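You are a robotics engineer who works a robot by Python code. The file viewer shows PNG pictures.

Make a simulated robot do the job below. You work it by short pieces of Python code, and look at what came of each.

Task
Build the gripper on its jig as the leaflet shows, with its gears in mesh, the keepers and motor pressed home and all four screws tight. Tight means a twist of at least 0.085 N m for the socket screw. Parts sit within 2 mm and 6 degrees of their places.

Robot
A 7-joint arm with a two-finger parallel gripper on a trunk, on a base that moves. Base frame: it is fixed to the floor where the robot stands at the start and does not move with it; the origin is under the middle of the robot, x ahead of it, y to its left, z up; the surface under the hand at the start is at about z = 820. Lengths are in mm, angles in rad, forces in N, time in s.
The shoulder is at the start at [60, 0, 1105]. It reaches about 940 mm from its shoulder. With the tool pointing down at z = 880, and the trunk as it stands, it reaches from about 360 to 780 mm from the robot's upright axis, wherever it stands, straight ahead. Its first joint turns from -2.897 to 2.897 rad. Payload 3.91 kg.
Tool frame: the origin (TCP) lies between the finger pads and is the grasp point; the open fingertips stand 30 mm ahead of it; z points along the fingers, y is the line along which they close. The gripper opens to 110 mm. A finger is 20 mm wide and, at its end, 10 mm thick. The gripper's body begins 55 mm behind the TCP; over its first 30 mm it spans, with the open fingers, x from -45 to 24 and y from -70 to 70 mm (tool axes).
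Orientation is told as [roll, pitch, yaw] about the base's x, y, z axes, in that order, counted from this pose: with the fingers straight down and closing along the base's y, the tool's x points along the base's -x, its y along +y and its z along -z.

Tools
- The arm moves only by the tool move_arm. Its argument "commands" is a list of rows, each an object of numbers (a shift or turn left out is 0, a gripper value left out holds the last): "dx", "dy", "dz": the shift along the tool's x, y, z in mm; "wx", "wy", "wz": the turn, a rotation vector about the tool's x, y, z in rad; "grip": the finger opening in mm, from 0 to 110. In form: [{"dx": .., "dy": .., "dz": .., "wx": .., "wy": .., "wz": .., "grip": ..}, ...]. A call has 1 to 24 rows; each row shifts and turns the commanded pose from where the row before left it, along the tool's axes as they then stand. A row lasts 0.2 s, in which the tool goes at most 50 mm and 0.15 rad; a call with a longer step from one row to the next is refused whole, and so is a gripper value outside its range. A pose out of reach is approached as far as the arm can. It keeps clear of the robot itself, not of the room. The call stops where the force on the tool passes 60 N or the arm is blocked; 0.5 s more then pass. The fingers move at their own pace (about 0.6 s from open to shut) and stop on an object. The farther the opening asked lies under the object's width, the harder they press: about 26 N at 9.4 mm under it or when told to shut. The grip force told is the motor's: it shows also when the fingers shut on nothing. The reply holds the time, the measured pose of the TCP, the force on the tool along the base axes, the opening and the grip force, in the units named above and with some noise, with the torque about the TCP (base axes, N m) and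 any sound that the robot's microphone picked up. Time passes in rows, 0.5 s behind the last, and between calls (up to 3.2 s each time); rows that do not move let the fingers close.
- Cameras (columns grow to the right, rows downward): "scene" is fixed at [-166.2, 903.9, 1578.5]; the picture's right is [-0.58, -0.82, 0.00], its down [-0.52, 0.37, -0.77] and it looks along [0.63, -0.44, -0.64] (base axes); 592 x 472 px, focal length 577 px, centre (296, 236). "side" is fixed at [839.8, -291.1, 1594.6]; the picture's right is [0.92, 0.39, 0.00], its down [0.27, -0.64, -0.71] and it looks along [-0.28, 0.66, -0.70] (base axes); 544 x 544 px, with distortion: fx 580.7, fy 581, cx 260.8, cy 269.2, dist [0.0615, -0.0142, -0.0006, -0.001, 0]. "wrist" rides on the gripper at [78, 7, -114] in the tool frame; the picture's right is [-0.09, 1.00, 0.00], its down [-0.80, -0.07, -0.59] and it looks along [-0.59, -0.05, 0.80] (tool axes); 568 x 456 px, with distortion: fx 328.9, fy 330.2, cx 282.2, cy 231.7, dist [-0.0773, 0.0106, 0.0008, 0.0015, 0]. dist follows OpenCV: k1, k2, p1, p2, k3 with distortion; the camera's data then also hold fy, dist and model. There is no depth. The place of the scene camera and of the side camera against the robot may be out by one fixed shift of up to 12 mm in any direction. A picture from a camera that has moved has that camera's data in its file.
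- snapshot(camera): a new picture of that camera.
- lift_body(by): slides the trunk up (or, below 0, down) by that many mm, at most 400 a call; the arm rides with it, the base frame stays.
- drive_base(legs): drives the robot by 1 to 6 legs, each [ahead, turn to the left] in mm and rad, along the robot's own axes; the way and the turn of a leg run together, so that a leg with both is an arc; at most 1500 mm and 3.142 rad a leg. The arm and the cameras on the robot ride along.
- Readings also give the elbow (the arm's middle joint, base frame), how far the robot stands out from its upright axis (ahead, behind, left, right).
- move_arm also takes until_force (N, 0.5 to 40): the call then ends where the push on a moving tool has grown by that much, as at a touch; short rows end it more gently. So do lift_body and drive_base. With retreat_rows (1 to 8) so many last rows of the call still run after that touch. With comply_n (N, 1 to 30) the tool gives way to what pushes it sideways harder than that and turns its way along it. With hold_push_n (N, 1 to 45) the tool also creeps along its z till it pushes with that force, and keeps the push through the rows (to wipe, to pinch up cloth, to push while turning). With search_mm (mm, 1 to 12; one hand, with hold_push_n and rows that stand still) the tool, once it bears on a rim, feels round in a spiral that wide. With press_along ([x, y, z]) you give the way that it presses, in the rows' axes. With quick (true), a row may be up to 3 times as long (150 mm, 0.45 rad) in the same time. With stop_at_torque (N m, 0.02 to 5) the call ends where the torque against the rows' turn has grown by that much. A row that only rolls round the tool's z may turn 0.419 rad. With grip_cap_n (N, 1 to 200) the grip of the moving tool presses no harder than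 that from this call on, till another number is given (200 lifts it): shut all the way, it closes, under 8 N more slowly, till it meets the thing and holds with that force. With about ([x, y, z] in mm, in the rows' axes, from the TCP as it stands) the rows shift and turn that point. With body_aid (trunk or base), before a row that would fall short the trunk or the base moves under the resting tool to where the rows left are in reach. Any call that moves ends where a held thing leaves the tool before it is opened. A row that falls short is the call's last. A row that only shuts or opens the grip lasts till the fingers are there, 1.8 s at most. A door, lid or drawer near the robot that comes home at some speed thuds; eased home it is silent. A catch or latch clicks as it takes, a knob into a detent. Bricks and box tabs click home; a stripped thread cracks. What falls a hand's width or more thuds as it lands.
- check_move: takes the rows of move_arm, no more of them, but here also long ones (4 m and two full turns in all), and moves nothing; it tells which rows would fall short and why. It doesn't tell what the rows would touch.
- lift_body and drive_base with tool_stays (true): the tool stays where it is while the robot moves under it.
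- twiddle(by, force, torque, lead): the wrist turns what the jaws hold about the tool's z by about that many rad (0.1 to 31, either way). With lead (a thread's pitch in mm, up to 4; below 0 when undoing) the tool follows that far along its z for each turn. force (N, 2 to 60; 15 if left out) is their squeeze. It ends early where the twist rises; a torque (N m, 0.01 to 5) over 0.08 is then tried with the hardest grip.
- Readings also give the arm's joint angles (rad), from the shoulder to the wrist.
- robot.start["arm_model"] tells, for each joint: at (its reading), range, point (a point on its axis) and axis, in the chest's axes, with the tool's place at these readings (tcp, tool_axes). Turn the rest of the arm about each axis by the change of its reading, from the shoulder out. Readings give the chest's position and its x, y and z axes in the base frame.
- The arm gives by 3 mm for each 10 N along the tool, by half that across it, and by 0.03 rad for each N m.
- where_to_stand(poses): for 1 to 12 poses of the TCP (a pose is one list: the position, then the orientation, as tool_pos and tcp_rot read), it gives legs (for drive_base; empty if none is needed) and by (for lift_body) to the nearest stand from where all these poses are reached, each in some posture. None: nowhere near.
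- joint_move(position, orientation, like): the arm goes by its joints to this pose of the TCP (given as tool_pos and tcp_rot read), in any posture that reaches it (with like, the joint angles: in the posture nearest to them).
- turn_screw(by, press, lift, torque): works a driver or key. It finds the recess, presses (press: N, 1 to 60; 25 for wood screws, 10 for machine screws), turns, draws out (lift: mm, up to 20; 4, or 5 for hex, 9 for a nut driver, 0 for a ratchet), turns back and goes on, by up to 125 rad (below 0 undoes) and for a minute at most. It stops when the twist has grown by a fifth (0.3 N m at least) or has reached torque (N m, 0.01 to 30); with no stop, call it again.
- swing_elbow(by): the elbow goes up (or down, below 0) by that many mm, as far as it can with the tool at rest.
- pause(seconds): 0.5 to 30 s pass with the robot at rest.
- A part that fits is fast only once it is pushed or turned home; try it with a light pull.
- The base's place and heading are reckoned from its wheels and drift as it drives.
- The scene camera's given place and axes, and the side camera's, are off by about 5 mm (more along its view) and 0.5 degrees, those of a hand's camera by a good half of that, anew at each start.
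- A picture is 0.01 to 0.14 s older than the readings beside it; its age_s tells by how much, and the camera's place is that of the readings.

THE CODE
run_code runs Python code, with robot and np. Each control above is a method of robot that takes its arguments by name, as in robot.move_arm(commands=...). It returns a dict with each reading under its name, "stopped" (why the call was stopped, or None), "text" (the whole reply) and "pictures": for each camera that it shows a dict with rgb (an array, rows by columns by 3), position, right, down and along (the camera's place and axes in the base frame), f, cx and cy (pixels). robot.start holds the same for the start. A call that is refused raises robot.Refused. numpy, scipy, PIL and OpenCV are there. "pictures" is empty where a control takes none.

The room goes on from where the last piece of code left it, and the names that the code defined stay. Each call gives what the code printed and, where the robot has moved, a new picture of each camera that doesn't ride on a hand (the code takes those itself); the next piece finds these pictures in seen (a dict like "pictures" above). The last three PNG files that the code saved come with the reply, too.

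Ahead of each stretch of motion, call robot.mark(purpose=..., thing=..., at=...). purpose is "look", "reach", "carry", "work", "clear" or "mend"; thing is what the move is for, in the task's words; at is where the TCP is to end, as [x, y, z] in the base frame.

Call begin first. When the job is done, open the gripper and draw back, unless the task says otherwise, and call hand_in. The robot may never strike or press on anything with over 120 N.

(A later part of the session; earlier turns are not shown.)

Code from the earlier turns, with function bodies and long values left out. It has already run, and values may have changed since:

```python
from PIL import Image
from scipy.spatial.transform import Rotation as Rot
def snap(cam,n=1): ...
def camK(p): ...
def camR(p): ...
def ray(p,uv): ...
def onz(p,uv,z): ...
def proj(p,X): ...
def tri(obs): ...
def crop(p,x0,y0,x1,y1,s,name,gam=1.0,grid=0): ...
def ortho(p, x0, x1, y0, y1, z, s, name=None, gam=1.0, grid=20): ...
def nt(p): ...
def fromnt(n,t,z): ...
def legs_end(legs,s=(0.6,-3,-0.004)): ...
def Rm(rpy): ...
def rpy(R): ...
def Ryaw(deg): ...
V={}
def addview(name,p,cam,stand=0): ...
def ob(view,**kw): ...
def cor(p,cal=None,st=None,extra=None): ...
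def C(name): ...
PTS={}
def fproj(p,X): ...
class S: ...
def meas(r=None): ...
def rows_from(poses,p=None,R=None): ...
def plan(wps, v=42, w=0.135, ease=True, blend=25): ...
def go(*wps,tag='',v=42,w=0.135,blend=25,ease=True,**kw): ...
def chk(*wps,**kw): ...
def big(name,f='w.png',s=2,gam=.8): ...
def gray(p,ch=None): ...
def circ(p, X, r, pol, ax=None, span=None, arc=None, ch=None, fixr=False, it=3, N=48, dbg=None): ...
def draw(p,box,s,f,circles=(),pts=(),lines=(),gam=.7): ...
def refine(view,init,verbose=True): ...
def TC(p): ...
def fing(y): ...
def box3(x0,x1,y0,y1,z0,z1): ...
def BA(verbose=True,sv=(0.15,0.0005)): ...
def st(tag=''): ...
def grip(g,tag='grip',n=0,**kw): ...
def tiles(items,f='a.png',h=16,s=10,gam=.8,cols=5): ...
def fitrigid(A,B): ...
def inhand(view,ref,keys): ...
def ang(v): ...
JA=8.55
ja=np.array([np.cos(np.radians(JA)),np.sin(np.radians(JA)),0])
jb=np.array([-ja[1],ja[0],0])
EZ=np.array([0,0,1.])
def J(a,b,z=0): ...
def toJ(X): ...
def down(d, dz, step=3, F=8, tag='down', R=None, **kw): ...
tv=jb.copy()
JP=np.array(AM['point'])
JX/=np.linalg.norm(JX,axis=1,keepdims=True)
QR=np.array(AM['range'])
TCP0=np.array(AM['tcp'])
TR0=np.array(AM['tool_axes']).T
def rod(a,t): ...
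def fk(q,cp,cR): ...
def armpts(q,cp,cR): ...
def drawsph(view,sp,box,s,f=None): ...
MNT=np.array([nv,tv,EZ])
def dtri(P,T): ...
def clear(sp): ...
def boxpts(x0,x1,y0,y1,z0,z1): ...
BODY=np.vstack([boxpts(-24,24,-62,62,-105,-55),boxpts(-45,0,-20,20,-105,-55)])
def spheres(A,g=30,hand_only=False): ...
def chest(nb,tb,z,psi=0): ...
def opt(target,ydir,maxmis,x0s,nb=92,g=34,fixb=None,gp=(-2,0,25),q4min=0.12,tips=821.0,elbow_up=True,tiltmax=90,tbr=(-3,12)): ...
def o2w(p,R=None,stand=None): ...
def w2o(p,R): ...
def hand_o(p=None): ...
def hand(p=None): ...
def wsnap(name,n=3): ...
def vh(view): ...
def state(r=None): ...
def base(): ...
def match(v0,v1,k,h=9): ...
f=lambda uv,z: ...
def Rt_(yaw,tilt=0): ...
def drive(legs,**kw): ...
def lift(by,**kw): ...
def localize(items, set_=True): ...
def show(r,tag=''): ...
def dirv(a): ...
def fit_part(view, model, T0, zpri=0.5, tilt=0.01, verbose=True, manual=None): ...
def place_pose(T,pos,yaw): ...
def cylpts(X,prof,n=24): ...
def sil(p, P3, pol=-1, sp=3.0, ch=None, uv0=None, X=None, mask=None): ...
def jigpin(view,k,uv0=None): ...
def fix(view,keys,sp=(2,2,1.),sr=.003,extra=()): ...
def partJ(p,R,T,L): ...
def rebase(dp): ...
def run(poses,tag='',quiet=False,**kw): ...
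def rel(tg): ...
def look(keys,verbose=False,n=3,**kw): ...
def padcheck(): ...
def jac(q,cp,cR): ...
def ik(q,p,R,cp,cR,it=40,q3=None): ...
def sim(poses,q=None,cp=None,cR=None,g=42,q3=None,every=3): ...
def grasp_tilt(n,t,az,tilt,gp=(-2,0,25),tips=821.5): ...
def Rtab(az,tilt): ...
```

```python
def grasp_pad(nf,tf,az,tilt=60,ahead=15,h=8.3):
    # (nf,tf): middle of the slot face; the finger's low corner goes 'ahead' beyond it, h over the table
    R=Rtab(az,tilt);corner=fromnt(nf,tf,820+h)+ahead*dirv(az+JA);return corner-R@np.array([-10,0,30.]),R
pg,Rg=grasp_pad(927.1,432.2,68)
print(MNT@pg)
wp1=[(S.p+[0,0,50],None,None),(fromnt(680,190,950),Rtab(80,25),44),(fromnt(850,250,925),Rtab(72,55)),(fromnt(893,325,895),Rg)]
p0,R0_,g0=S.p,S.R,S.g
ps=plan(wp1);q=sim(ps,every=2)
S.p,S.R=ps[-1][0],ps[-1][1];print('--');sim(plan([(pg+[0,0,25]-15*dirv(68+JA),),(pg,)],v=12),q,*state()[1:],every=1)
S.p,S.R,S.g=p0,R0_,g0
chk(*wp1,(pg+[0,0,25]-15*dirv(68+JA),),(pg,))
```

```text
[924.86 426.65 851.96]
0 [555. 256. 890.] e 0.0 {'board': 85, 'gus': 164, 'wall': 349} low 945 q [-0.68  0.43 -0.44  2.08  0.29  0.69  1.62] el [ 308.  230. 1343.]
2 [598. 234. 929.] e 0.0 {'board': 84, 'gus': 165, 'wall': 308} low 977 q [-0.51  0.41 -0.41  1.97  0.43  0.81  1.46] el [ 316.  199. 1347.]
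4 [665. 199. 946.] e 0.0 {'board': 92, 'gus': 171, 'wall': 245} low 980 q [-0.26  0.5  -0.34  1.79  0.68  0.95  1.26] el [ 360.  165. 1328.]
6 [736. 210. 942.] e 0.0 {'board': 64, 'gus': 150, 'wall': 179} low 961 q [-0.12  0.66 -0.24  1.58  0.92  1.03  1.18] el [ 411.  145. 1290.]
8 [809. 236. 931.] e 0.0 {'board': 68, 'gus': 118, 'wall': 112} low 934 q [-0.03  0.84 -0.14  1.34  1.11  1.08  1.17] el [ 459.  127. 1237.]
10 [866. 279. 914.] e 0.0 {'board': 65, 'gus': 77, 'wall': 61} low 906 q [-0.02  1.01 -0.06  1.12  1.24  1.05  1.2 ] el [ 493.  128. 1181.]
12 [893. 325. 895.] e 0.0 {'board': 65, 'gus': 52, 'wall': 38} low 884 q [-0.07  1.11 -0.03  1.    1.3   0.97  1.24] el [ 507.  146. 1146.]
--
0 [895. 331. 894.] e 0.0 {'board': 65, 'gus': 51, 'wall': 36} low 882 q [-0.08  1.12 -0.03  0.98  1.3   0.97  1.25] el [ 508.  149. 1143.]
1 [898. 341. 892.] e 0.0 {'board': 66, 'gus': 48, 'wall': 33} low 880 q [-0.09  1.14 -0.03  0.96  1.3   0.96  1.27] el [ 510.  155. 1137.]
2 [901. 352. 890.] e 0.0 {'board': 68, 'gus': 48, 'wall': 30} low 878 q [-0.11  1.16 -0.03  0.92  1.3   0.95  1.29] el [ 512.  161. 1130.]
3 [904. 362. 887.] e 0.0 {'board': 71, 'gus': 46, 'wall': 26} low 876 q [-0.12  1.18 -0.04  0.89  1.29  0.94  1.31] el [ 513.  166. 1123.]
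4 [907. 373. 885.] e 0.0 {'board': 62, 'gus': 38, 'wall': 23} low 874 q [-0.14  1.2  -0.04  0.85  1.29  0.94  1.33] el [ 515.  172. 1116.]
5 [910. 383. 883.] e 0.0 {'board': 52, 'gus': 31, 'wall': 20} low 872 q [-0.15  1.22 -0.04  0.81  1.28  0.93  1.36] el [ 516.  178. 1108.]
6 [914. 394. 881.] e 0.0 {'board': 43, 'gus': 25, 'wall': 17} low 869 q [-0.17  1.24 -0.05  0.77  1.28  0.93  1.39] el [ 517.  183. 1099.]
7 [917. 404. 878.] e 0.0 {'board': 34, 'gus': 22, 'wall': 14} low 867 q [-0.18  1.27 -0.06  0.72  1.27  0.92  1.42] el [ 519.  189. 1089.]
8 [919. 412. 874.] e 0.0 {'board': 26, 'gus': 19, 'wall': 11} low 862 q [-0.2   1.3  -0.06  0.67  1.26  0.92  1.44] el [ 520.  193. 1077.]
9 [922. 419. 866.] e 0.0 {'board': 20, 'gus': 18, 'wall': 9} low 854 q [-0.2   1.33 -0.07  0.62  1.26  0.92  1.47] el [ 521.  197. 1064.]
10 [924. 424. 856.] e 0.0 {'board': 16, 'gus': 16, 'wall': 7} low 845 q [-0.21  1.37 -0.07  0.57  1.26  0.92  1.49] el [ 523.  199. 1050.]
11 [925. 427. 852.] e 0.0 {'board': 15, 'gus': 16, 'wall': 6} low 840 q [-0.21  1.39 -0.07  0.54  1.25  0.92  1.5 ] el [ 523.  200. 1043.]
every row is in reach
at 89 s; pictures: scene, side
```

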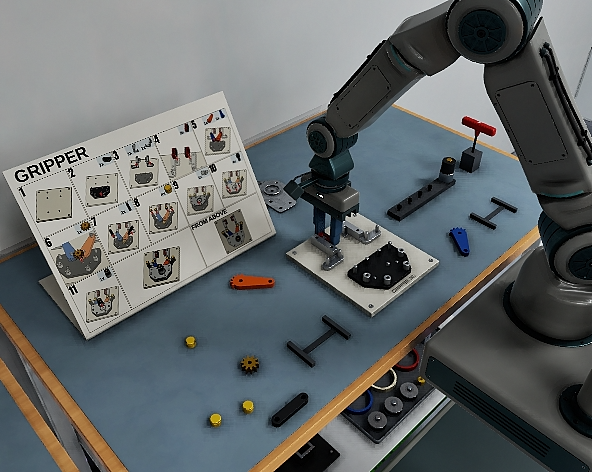

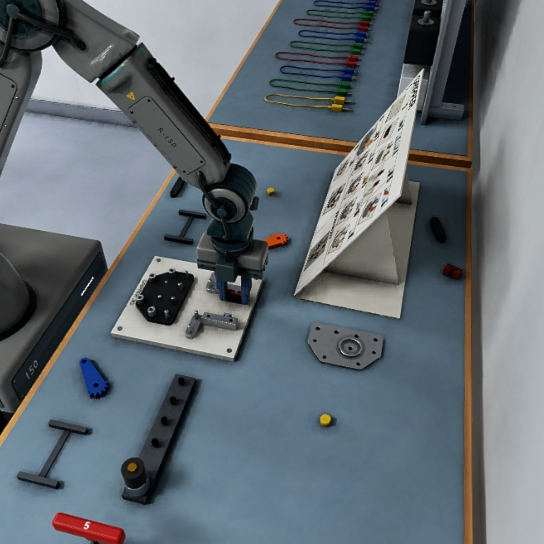

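```python
c=C('SC3');print('skirting foot',nt(onz(c,(565,131.3),0)),nt(onz(c,(528,158),0)))
c=C('W14');print('table edge',[nt(x) for x in onz(c,[(400,240.5),(500,196)],820)])
robot.mark(purpose='clear',thing='pad',at=list(S.p+[0,0,50]))
r=run([(S.p,S.R,44)],'open')
robot.mark(purpose='reach',thing='second pad',at=list(pg))
r=go(*wp1[:2],v=40)
wsnap('W34')
r=go(*wp1[2:],v=32)
A=armpts(*state());print({k:round(float(v.min())) for k,v in clear(spheres(A,44)).items()},MNT@A['el']);base()
wsnap('W35');big('W35','a.png',gam=.6)
```

```text
skirting foot [  978.89 -2137.34] [  977.25 -1728.79]
table edge [array([963.71,   6.92]), array([957.98,  84.63])]
open t 89.7 pos [511.49 338.79 869.8 ] rot [ -0.54   0.35 -81.19] err [0.8  2.83 1.1 ] F [-0.3, -0.6, 0.1] T [0.0, 0.0, -0.01] open 44.6 0.1 
   > mean force: [-0.18, 0.07, 0.3]
 t 91.3 pos [645.05 288.57 950.82] rot [ -0.19  24.84 -91.34] err [ 0.86 -0.41  0.82] F [0.7, 0.1, 0.5] T [0.02, -0.01, -0.01] open 44.6 0.0 
 t 93.7 pos [835.63 455.57 896.44] rot [  -0.63   59.76 -103.93] err [0.87 1.41 1.44] F [0.0, 0.0, 0.0] T [-0.01, -0.04, 0.01] open 44.6 0.0 
{'board': 64, 'gus': 51, 'wall': 37} [ 507.26  147.17 1146.42]
base n,t [ 90.72 122.59] z 1011.9 heading -0.02104161427575235 q [-0.07  1.11 -0.03  0.99  1.29  0.98  1.25]
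at 94 s; pictures: scene, side, a.png
```

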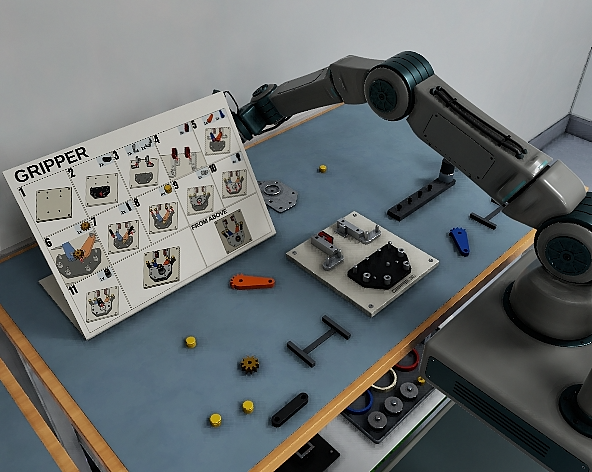

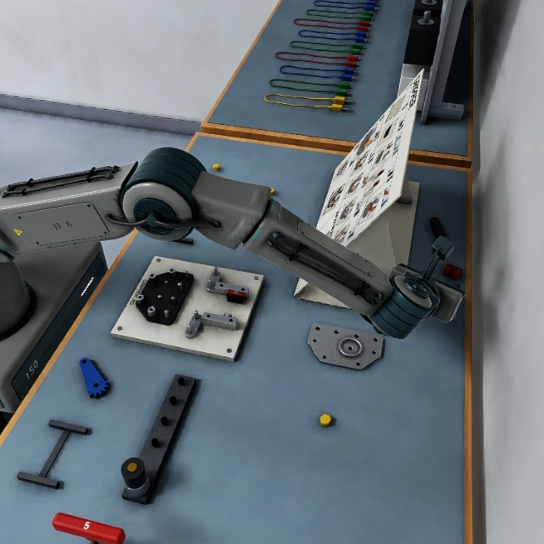

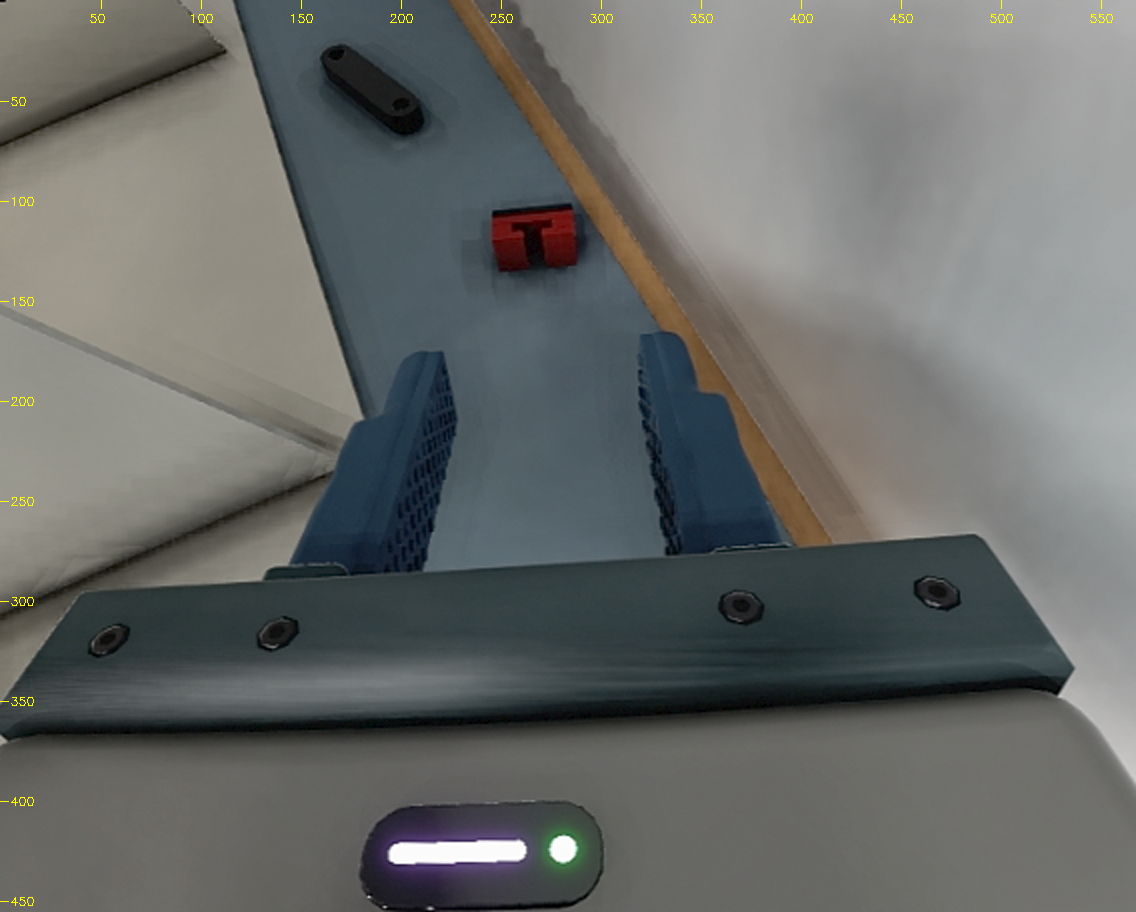

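```python
a=draw(C('W35'),(235,92,300,142),11,None,gam=.55);b=draw(C('W35'),(150,17,220,72),10,None,gam=.45);Image.fromarray(np.hstack([a,b])).save('a.png')
c=C('W35');f=lambda uv,z:np.r_[nt(onz(c,uv,z)),z]
print('gusset2 foot',f((113,25.5),822),f((0,72),822),'gusset1 foot',f((165,236),822),f((0,307),822),'plate edge',f((117,0),821),f((182,208),821))
t0=f((113,25.5),822)[1];v=ray(c,(89,0))[0];s=(t0-c['position']@tv)/(v@tv);print('g2 edge',MNT@(c['position']+s*v))
```

```text
gusset2 foot [845.08 635.42 822.  ] [722.64 637.5  822.  ] gusset1 foot [833.43 385.09 822.  ] [711.77 388.   822.  ] plate edge [857.27 681.01 821.  ] [850.29 400.57 821.  ]
g2 edge [836.88 635.42 851.74]
at 94 s; pictures: a.png
```

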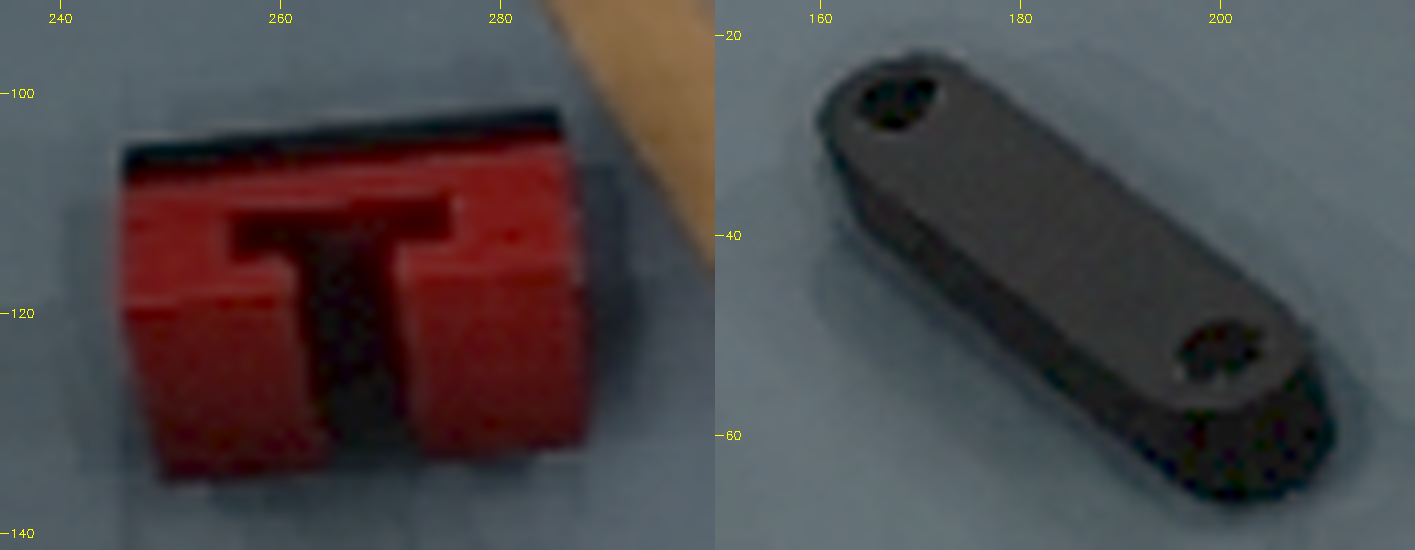

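```python
B=np.array([f(u,820) for u in((249,135.4),(288,132.2))]);T_=np.array([f(u,836.3) for u in((245.3,119.3),(287.3,115.6),(245.3,104.8),(285.4,101.2))]);print(B,T_,ang(B[1]-B[0]),ang(T_[1]-T_[0]),ang(T_[3]-T_[2]))
LK=np.array([f(u,828) for u in((167.5,26.7),(200,51.6))]);print('link',LK,np.linalg.norm(LK[0]-LK[1]),ang(LK[0]-LK[1]),f((200,66.7),820))
fm=(B.mean(0)+T_[:2].mean(0))/2;az=90+np.mean([ang(B[1]-B[0]),ang(T_[1]-T_[0]),ang(T_[3]-T_[2])]);print(fm,az)
pg,Rg=grasp_pad(fm[0],fm[1],az);pre=pg+[0,0,20]-16*dirv(az+JA)
q=sim(plan([(pre,Rg),(pg,)],v=14),g=44,every=4)
```

```text
[[915.85 437.01 820.  ]
 [943.33 425.63 820.  ]] [[916.33 438.11 836.3 ]
 [944.32 426.63 836.3 ]
 [921.46 451.01 836.3 ]
 [948.86 439.73 836.3 ]] -22.508643543757827 -22.305080984714614 -22.378964601459153
link [[894.38 588.86 828.  ]
 [910.91 537.36 828.  ]] 54.08764501915442 107.79518628091103 [905.85 529.37 820.  ]
[929.96 431.84 828.15] 67.60243695668947
0 [895. 332. 893.] e 0.0 {'board': 66, 'gus': 49, 'wall': 34} low 882 q [-0.08  1.12 -0.03  0.98  1.3   0.97  1.25] el [ 509.  150. 1142.]
4 [911. 381. 880.] e 0.0 {'board': 54, 'gus': 33, 'wall': 18} low 869 q [-0.15  1.22 -0.04  0.81  1.29  0.93  1.35] el [ 517.  176. 1106.]
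7 [923. 415. 867.] e 0.0 {'board': 23, 'gus': 20, 'wall': 7} low 855 q [-0.2   1.33 -0.06  0.63  1.26  0.92  1.46] el [ 522.  195. 1066.]
8 [926. 423. 857.] e 0.0 {'board': 17, 'gus': 18, 'wall': 3} low 845 q [-0.21  1.38 -0.07  0.55  1.25  0.92  1.5 ] el [ 523.  199. 1048.]
9 [928. 426. 852.] e 0.0 {'board': 15, 'gus': 18, 'wall': 2} low 840 q [-0.21  1.4  -0.08  0.51  1.25  0.92  1.52] el [ 524.  200. 1038.]
at 94 s; pictures: none, as the robot has not moved
```

```python
e0=hand()[0]-S.p
r=go((pre-e0,Rg,42),v=22)
wsnap('W36');c=C('W36');crop(V['W36'],200,90,350,230,8,'a.png',.6,10)
A=armpts(*state());print({k:round(float(v.min())) for k,v in clear(spheres(A,44)).items()})
```

```text
t 95.5 pos [850.33 544.85 871.62] rot [  -1.     59.72 -104.67] err [1.05 2.3  1.1 ] F [0.7, 1.0, 0.0] T [0.03, 0.0, -0.03] open 41.8 0.1 
{'board': 25, 'gus': 20, 'wall': 9}
at 95 s; pictures: scene, side, a.png
```

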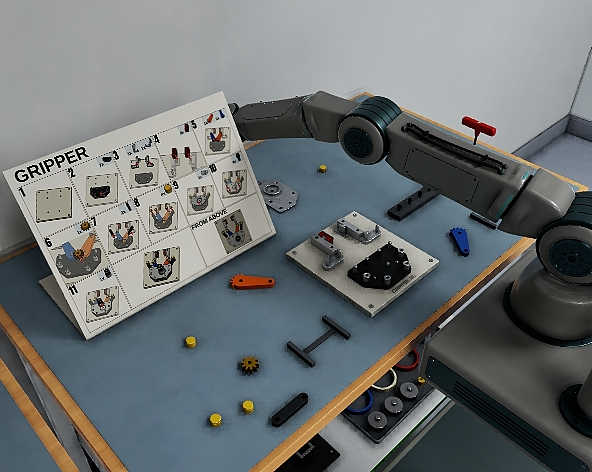

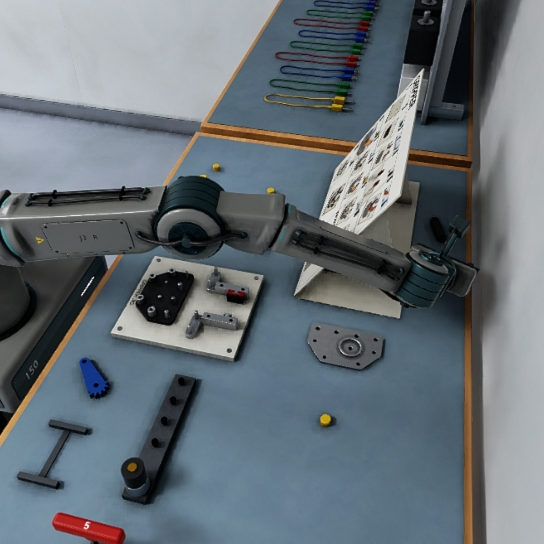

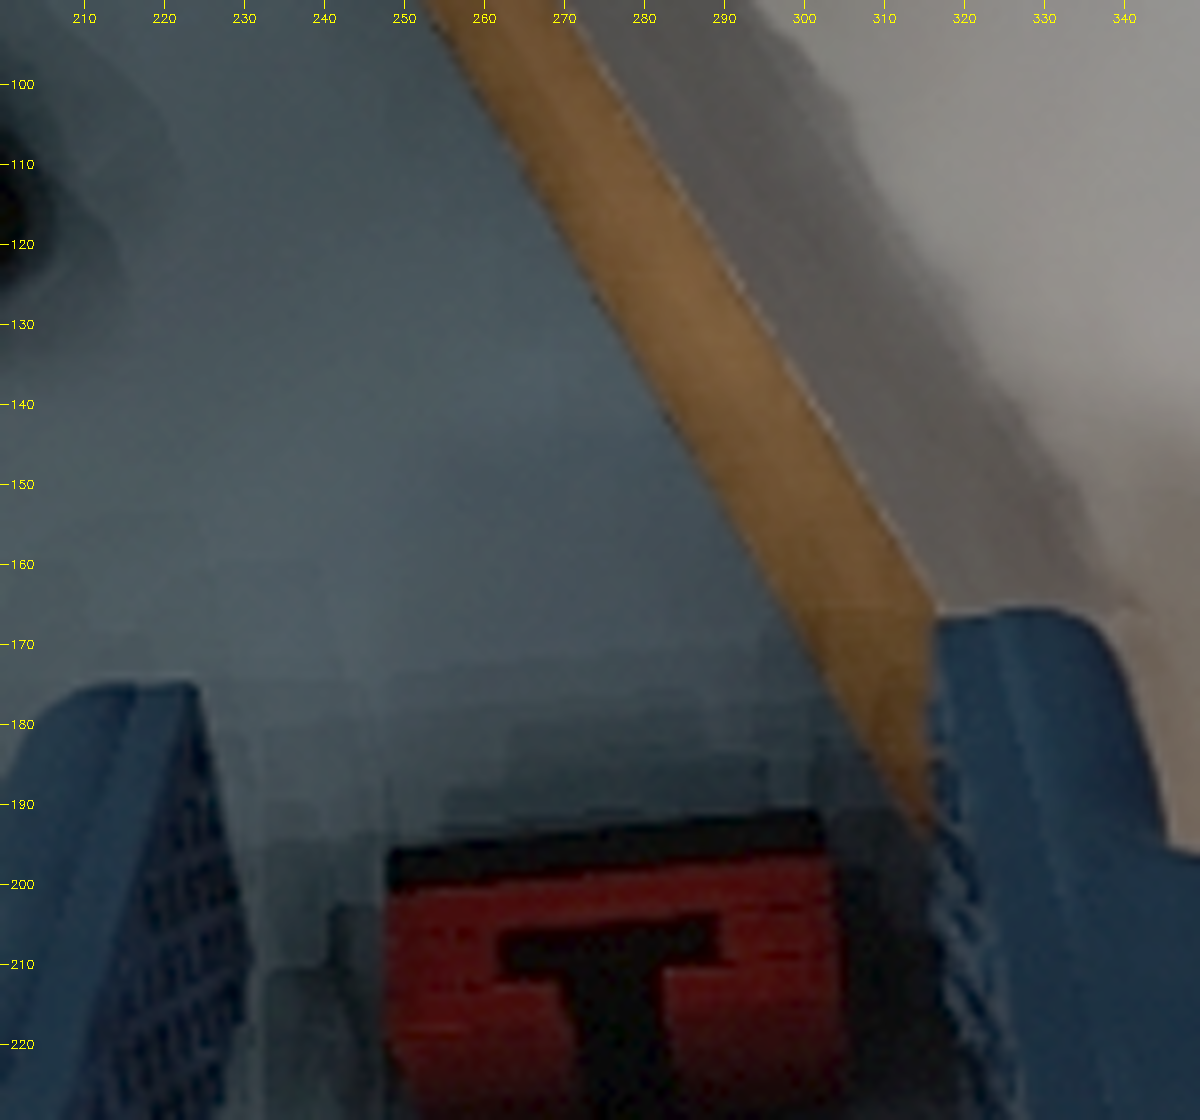

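```python
f=lambda uv,z:np.r_[nt(onz(c,uv,z)),z]
T_=np.array([f(u,836.3) for u in((247.8,195.4),(302.5,190.6))]);az2=90+ang(T_[1]-T_[0]);fm2=T_.mean(0)-14.2*dirv(az2);print(T_,np.linalg.norm(T_[1]-T_[0]),az2,fm2)
pg,Rg=grasp_pad(fm2[0],fm2[1],67.6)
r=go((rel(pg),),v=6,until_force=8)
wsnap('W37');crop(V['W37'],200,130,350,290,7,'a.png',.6,10)
```

```text
[[921.14 450.62 836.3 ]
 [949.05 439.39 836.3 ]] 30.08597773955314 68.08500669049099 [929.8  431.83 836.3 ]
 t 97.0 pos [854.59 558.61 852.23] rot [  -0.57   59.75 -104.3 ] err [1.81 1.45 1.36] F [-0.4, 0.1, 0.0] T [0.0, 0.0, 0.0] open 41.8 0.0
at 97 s; pictures: scene, side, a.png
```

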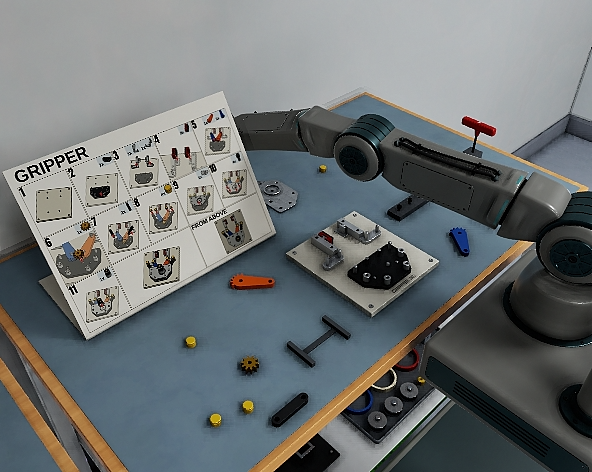

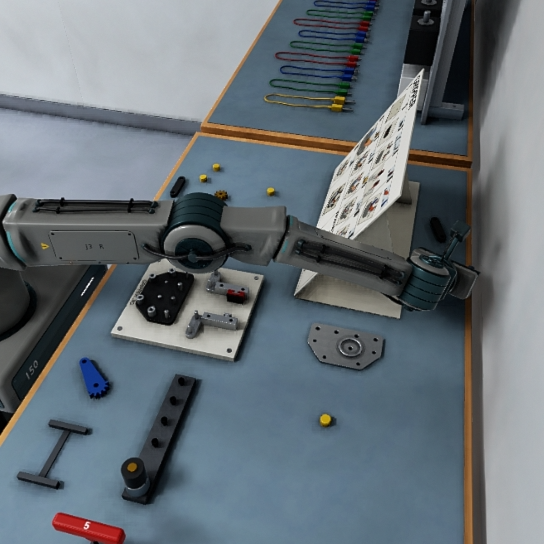

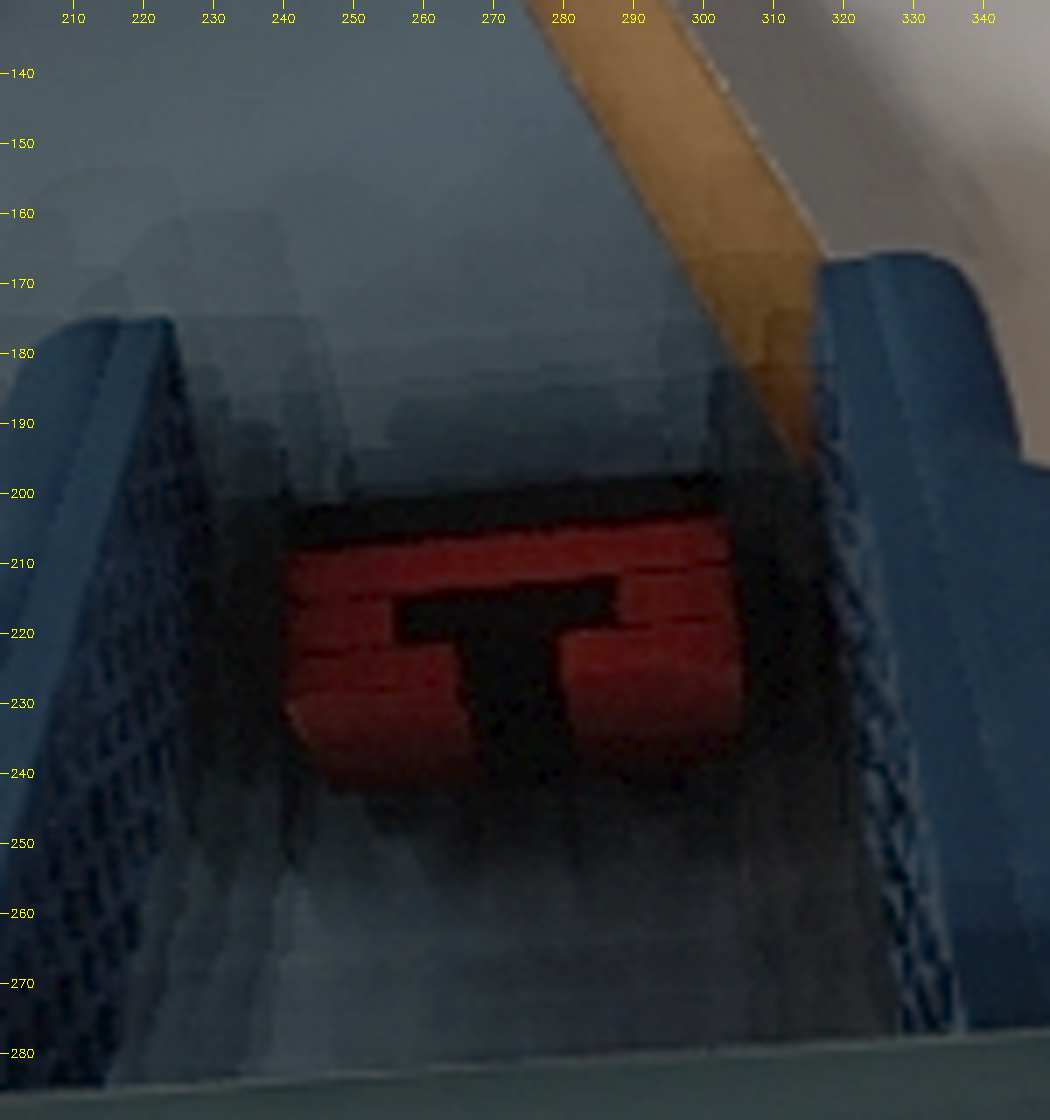

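```python
grip(0,'close')
wsnap('W38',5)
robot.mark(purpose='carry',thing='second pad',at=list(J(135.8,-31,866)))
r=go((S.p+[0,0,24]-14*dirv(67.6+JA),),(fromnt(893,325,897),),(fromnt(835,235,925),),v=28)
wsnap('W39',5)
a=draw(C('W38'),(220,180,330,260),7,None,gam=.5);b=draw(C('W39'),(220,180,330,260),7,None,gam=.6);Image.fromarray(np.hstack([a,b])).save('a.png')
```

```text
close t 97.6 pos [853.57 559.25 851.14] rot [  -0.62   59.86 -104.32] err [0.79 2.08 0.28] F [0.3, 0.4, 0.2] T [0.03, 0.01, 0.04] open 29.6 26.1 
   > mean force: [-0.25, -0.02, -0.16]
 t 100.0 pos [791.95 357.89 925.76] rot [  -0.42   59.99 -104.19] err [1.17 1.36 0.76] F [-0.6, 0.1, -0.4] T [0.03, 0.04, -0.05] open 29.6 26.3
at 100 s; pictures: scene, side, a.png
```

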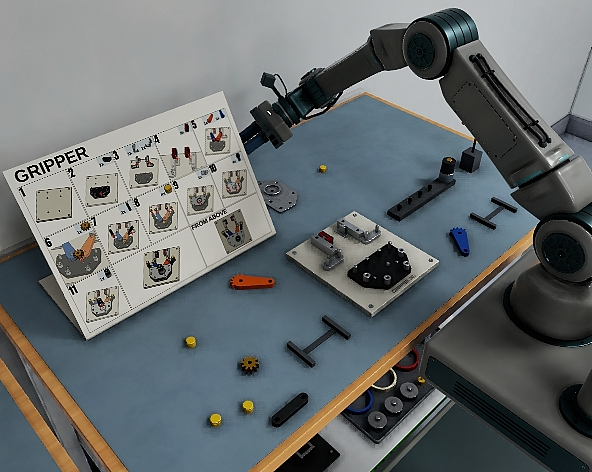

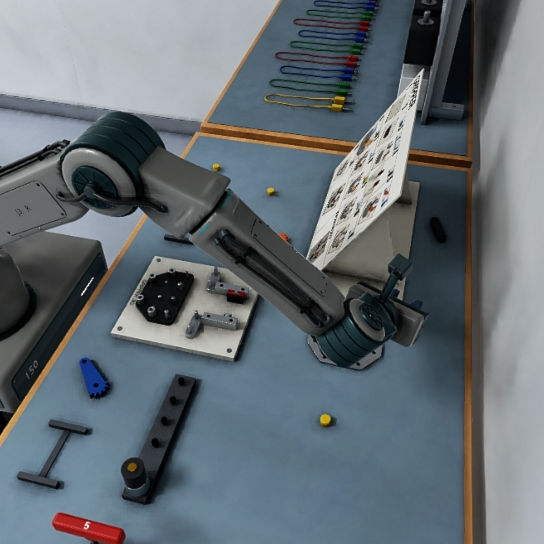

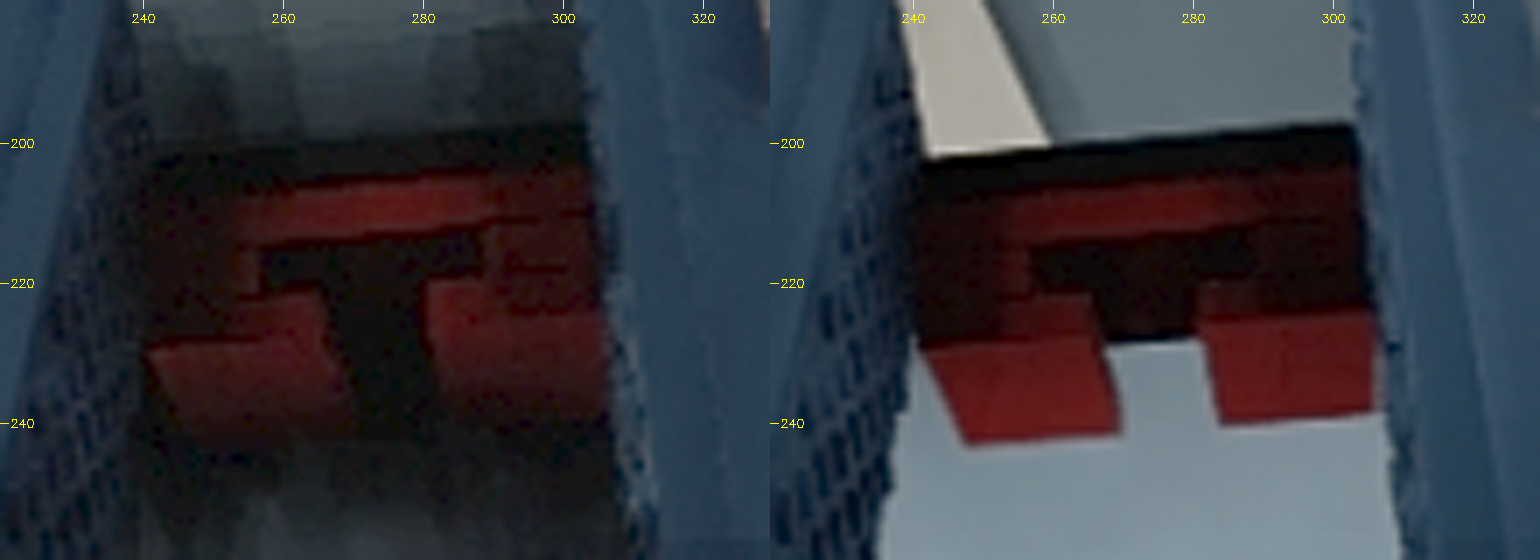

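```python
p,R=vh('W38');zt=R.T@EZ;xt=-(R.T@dirv(67.8+JA));TP2=(np.c_[xt,np.cross(zt,xt),zt],R.T@(fromnt(929.8,431.8,820)-p));print(TP2)
tc=TC(V['W39'])
man=[([0,15,0],(305.8,238.3)),([0,3.45,0],(284,240.3)),([0,-3.45,0],(270.1,241.7)),([0,-15,0],(247.4,243.6)),([0,-15,16.3],(241.2,229.3)),([0,15,16.3],(306.5,224.1)),([-14.2,-15,16.3],(241.2,202.3)),([-14.2,15,16.3],(303.3,197.2))]
print(fproj(tc,np.array([m[0] for m in man])@TP2[0].T+TP2[1]))
TP2=fit_part('W39',{},TP2,zpri=.7,tilt=.008,manual=man);print(TP2)
# jaw's lower edge in the pad frame
E=(np.array([[-10,15,30],[-10,15,0.]])-TP2[1])@TP2[0];print(E,'height at slot face',np.interp(0,E[:,0],E[:,2]))
pt,Rt=place_pose(TP2,J(135.9,-30.5,833.7),JA-90);print(MNT@pt,np.degrees(rpy(Rt)))
wp=[(fromnt(720,170,935),),(pt+[0,0,55],Rt),(pt+[0,0,24],)]
q=sim(plan(wp,v=36),g=30,every=2);chk(*wp,(pt,))
```

```text
(array([[-0.5 ,  0.01,  0.86],
       [ 0.  ,  1.  , -0.01],
       [-0.86, -0.  , -0.5 ]]), array([-23.8 ,   0.39,  21.02]))
[[306.99 237.49]
 [283.84 239.19]
 [270.1  240.2 ]
 [247.26 241.87]
 [241.08 228.87]
 [306.74 223.9 ]
 [241.16 201.42]
 [304.38 196.33]]
in hand shift [ 0.2  -0.17 -1.04] [-0.12 -1.67  0.63] res [ 0.9  0.1 -0.3 -0.  -0.1 -0.3 -0.1 -0.3  0.   0.3 -0.1 -0.1 -0.1  0.4  0.4 -0.1]
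(array([[-0.48,  0.01,  0.88],
       [ 0.01,  1.  , -0.  ],
       [-0.88,  0.01, -0.48]]), array([-24.8 ,   0.23,  21.36]))
[[-14.45  14.99   8.84]
 [ 11.92  14.7   23.14]] height at slot face 16.680695723298562
[555.71 202.   865.69] [ -0.42  61.53 -82.57]
0 [819. 226. 926.] e 0.0 {'board': 86, 'gus': 125, 'wall': 112} low 915 q [ 0.09  0.87 -0.01  1.42  1.32  1.04  1.01] el [ 463.   93. 1229.]
2 [762. 194. 931.] e 0.0 {'board': 79, 'gus': 158, 'wall': 170} low 920 q [ 0.16  0.75 -0.01  1.65  1.34  1.06  0.87] el [ 433.   76. 1265.]
4 [702. 174. 933.] e 0.0 {'board': 96, 'gus': 183, 'wall': 226} low 922 q [ 0.22  0.65 -0.02  1.83  1.33  1.11  0.74] el [ 406.   65. 1290.]
6 [637. 186. 928.] e 0.0 {'board': 101, 'gus': 188, 'wall': 281} low 915 q [ 0.23  0.6  -0.01  1.98  1.25  1.17  0.62] el [ 390.   65. 1304.]
8 [572. 199. 922.] e 0.0 {'board': 118, 'gus': 201, 'wall': 336} low 909 q [ 0.24  0.56 -0.01  2.11  1.17  1.22  0.5 ] el [ 376.   67. 1315.]
10 [556. 202. 890.] e 0.0 {'board': 115, 'gus': 201, 'wall': 350} low 876 q [0.24 0.62 0.   2.15 1.17 1.19 0.4 ] el [ 395.   61. 1299.]
every row is in reach
at 100 s; pictures: scene, side
```

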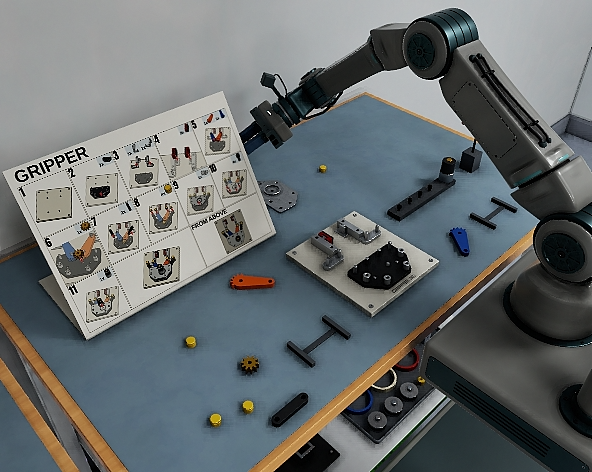

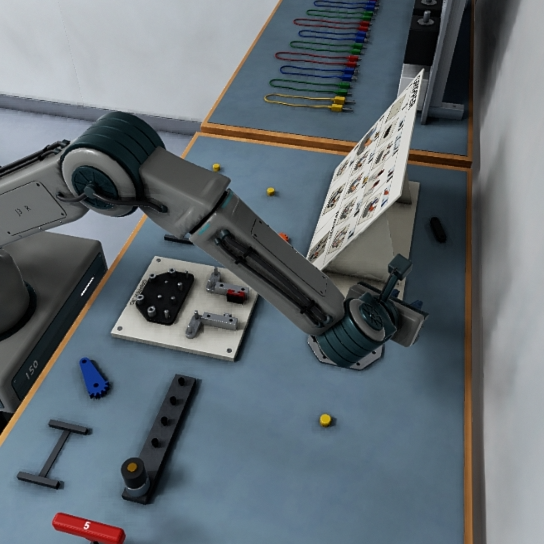

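```python
p,R=vh('W38');TP20=(np.c_[xt,np.cross(zt,xt),zt],R.T@(fromnt(929.8,431.8,820)-p))
for hh in(16,17,18):
    man2=[([m[0][0],m[0][1],hh if m[0][2] else 0],m[1]) for m in man];T=fit_part('W39',{},TP20,zpri=.7,tilt=.001,manual=man2)
    if hh==17:TP2=T
E=(np.array([[-10,15,30],[-10,15,0.]])-TP2[1])@TP2[0];print(E,'height at slot face',np.interp(0,E[:,0],E[:,2]))
pt,Rt=place_pose(TP2,J(135.9,-30.5,833.7),JA-90);print(MNT@pt,np.degrees(rpy(Rt)))
e0=np.array([1,1.5,.8])
r=go((fromnt(720,170,935),),(pt+[0,0,55]-e0,Rt),(pt+[0,0,25]-e0,),v=36)
wsnap('W40');big('W40','a.png');crop(V['W40'],200,170,350,290,8,'b.png',.7,10)
```

```text
in hand shift [ 0.2  -0.11 -0.51] [ 0.   -0.05  0.57] res [ 1.  -0.3 -0.3 -0.4 -0.1 -0.7 -0.2 -0.7 -0.   1.   0.   0.6 -0.2  0.6  0.6  0.1]
in hand shift [-0.12 -0.19 -1.73] [-0.01 -0.03  0.52] res [ 0.8  0.  -0.3 -0.1 -0.  -0.4  0.1 -0.4 -0.1  0.5 -0.2  0.3 -0.3  0.2  0.4 -0.2]
in hand shift [-0.59 -0.3  -3.35] [-0.02  0.01  0.49] res [ 0.5  0.4 -0.3  0.2  0.1 -0.1  0.4 -0.2 -0.1  0.1 -0.5 -0.1 -0.2 -0.   0.2 -0.4]
[[-14.41  15.     9.09]
 [ 11.54  14.78  24.14]] height at slot face 17.443206337656818
[555.8  202.6  866.57] [ -0.59  59.89 -82.61]
 t 102.6 pos [520.1  284.9  892.44] rot [ -0.33  59.97 -82.34] err [1.6  3.42 1.67] F [-0.4, 0.3, -0.3] T [0.02, 0.0, -0.01] open 29.6 25.7
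at 103 s; pictures: scene, side, a.png, b.png
```

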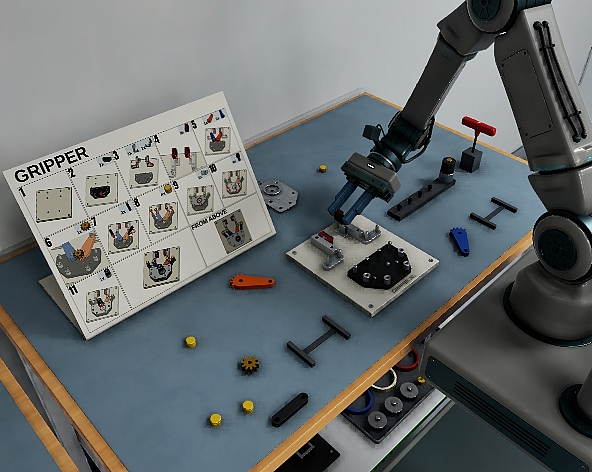

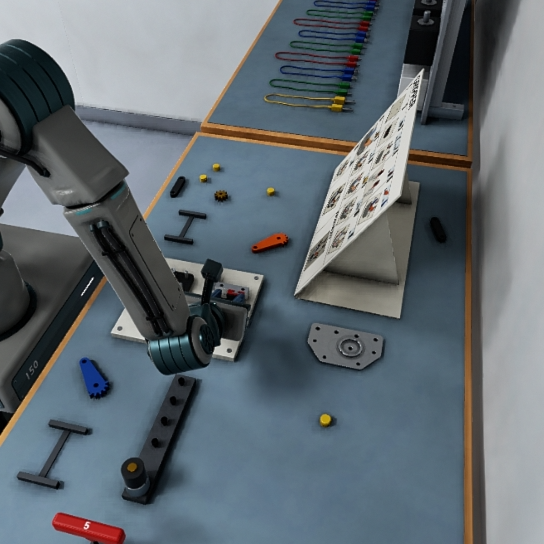

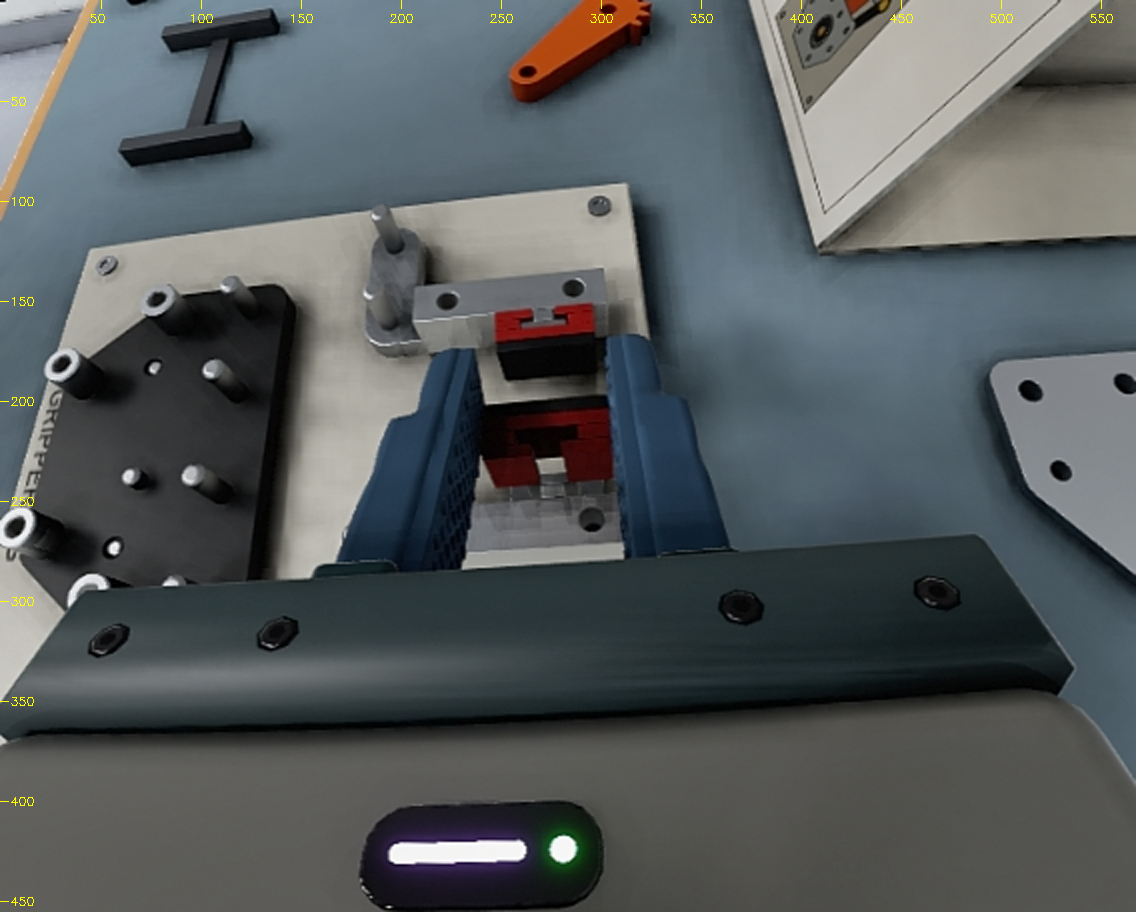

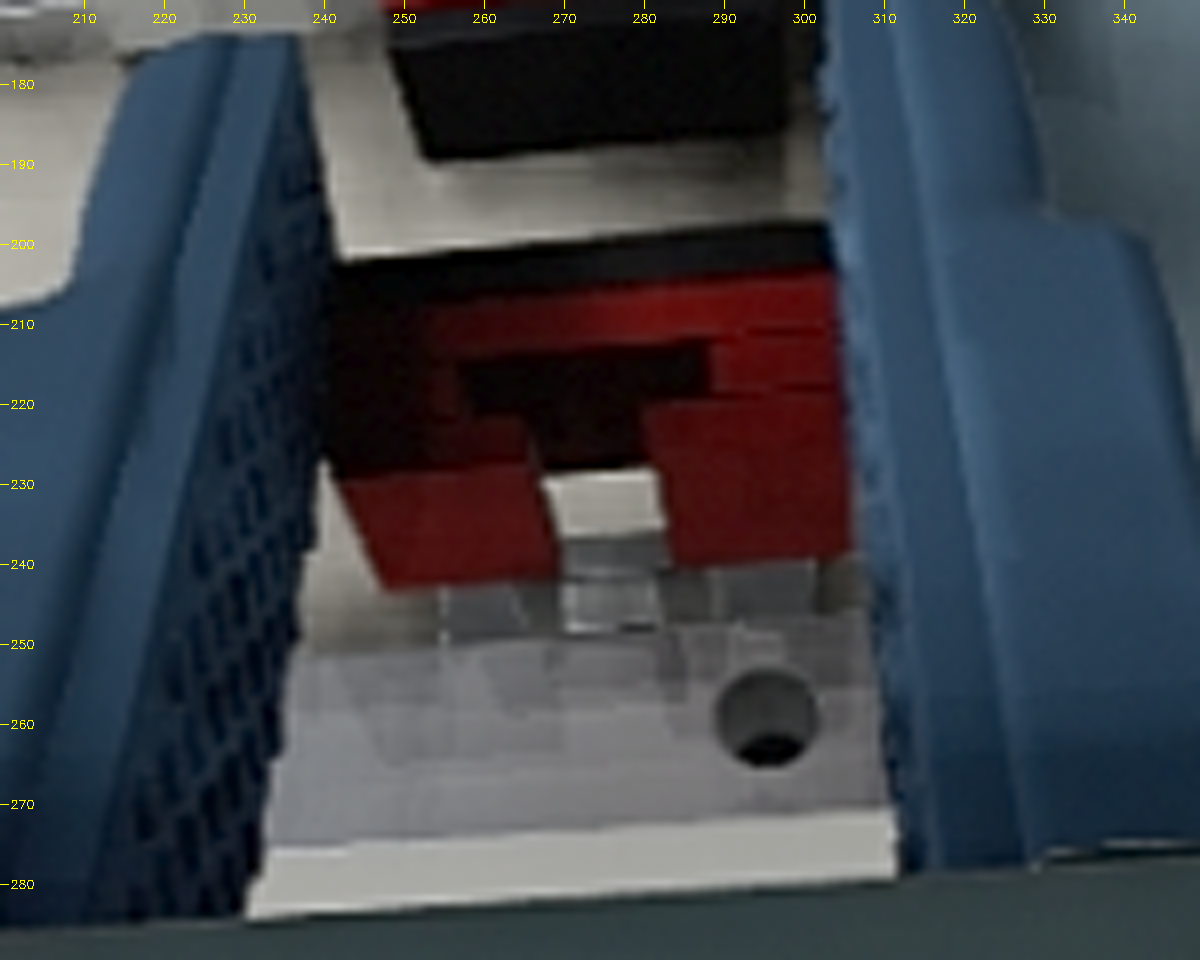

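```python
S.fo=np.zeros(3)
KS2=['L_h1','L_h2','R_h2','screwFL','screwNL','B_s2','B_s1']
p,R=look(KS2,verbose=True);c=V[S.v]['fix']
print('face',toJ(onz(c,[(238,251.4),(268,249.3),(306,246.5)],848)),'outer',toJ(onz(c,[(236,275.5),(308,270.3)],848)))
print('neck',toJ(onz(c,[(269.7,245),(281.8,244.5)],848)),'head far edge',toJ(onz(c,[(270,236.8),(282,236)],848)),'hole',toJ(circ(c,PTS['R_h2'],3.4,-1)[0]))
P=partJ(p,R,TP2,[[0,0,0],[0,15,0],[0,-15,0],[-7,0,0],[0,0,17]]);print('pad',P)
print('seen',toJ(onz(c,[(247.4,243.6),(270.1,241.7),(284,240.3),(268,228.7),(281,227.7)],P[0,2])))
```

```text
L_h1 [-0.71  1.86  0.  ] r 3.36 res 0.10 
   L_h2 [-0.88  1.85  0.  ] r 3.35 res 0.07 
   R_h2 [-1.18  2.1   0.  ] r 3.46 res 0.03 
   screwFL [0.14 1.66 0.  ] r 4.83 res 0.18 
   screwNL [2.09 0.29 0.  ] r 4.31 res 0.15 
   B_s2 [0.89 2.08 0.  ] r 6.04 res 0.11 DROPPED
   B_s1 [1.49 0.84 0.  ] r 6.07 res 0.06 DROPPED
fix [ 1.48 -2.21  0.15] [0.12 0.56 0.12] res [ 0.1  0.2  0.1 -0.   0.3  0.1 -1.  -0.  -0.  -0.4]
face [[115.29 -30.49 848.  ]
 [131.69 -30.65 848.  ]
 [152.17 -30.79 848.  ]] outer [[114.2  -43.88 848.  ]
 [152.12 -43.99 848.  ]]
neck [[132.71 -28.26 848.  ]
 [139.28 -28.54 848.  ]] head far edge [[133.06 -23.49 848.  ]
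 [139.65 -23.6  848.  ]] hole [145.96 -37.45 848.  ]
pad [[137.66 -30.94 859.76]
 [152.66 -30.89 859.65]
 [122.66 -30.98 859.87]
 [137.64 -23.94 859.79]
 [137.78 -31.02 876.76]]
seen [[122.59 -31.17 859.76]
 [134.2  -31.14 859.76]
 [141.26 -30.99 859.76]
 [133.39 -23.89 859.76]
 [140.11 -23.94 859.76]]
at 103 s; pictures: none, as the robot has not moved
```

```python
def turned(deg,about):
    Rz=rod(EZ,np.radians(deg));return about+Rz@(S.p-about),Rz@S.R
ab=S.p+S.R@TP2[1];pn,Rn=turned(-.4,ab)
r=go((pn-1.5*ja+.5*jb-8.3*EZ,Rn),v=8)
def padcheck2():
    p,R=look(['L_h1','L_h2','R_h2','screwFL','screwNL'],sp=(2,2,.7),sr=.004);P=partJ(p,R,TP2,[[0,0,0],[0,15,0],[0,-15,0]]);print('pad',P);return P[0]
P=padcheck2();crop(V[S.v],235,215,315,270,15,'a.png',.8,5)
```

```text
t 103.5 pos [518.67 283.94 883.99] rot [ -0.39  59.82 -83.07] err [1.77 2.2  1.52] F [-1.0, 0.8, -0.9] T [0.04, 0.06, 0.0] open 29.6 26.3 
   screwFL [ 2.16 -1.17  0.  ] r 4.80 res 0.21 DROPPED
fix [ 0.93 -1.16  0.17] [0.02 0.03 0.26] res [-0.1 -0.  -0.1  0.   0.2  0.  -0.  -0. ]
pad [[136.05 -30.74 851.29]
 [151.05 -30.83 851.3 ]
 [121.05 -30.64 851.27]]
at 104 s; pictures: scene, side, a.png
```

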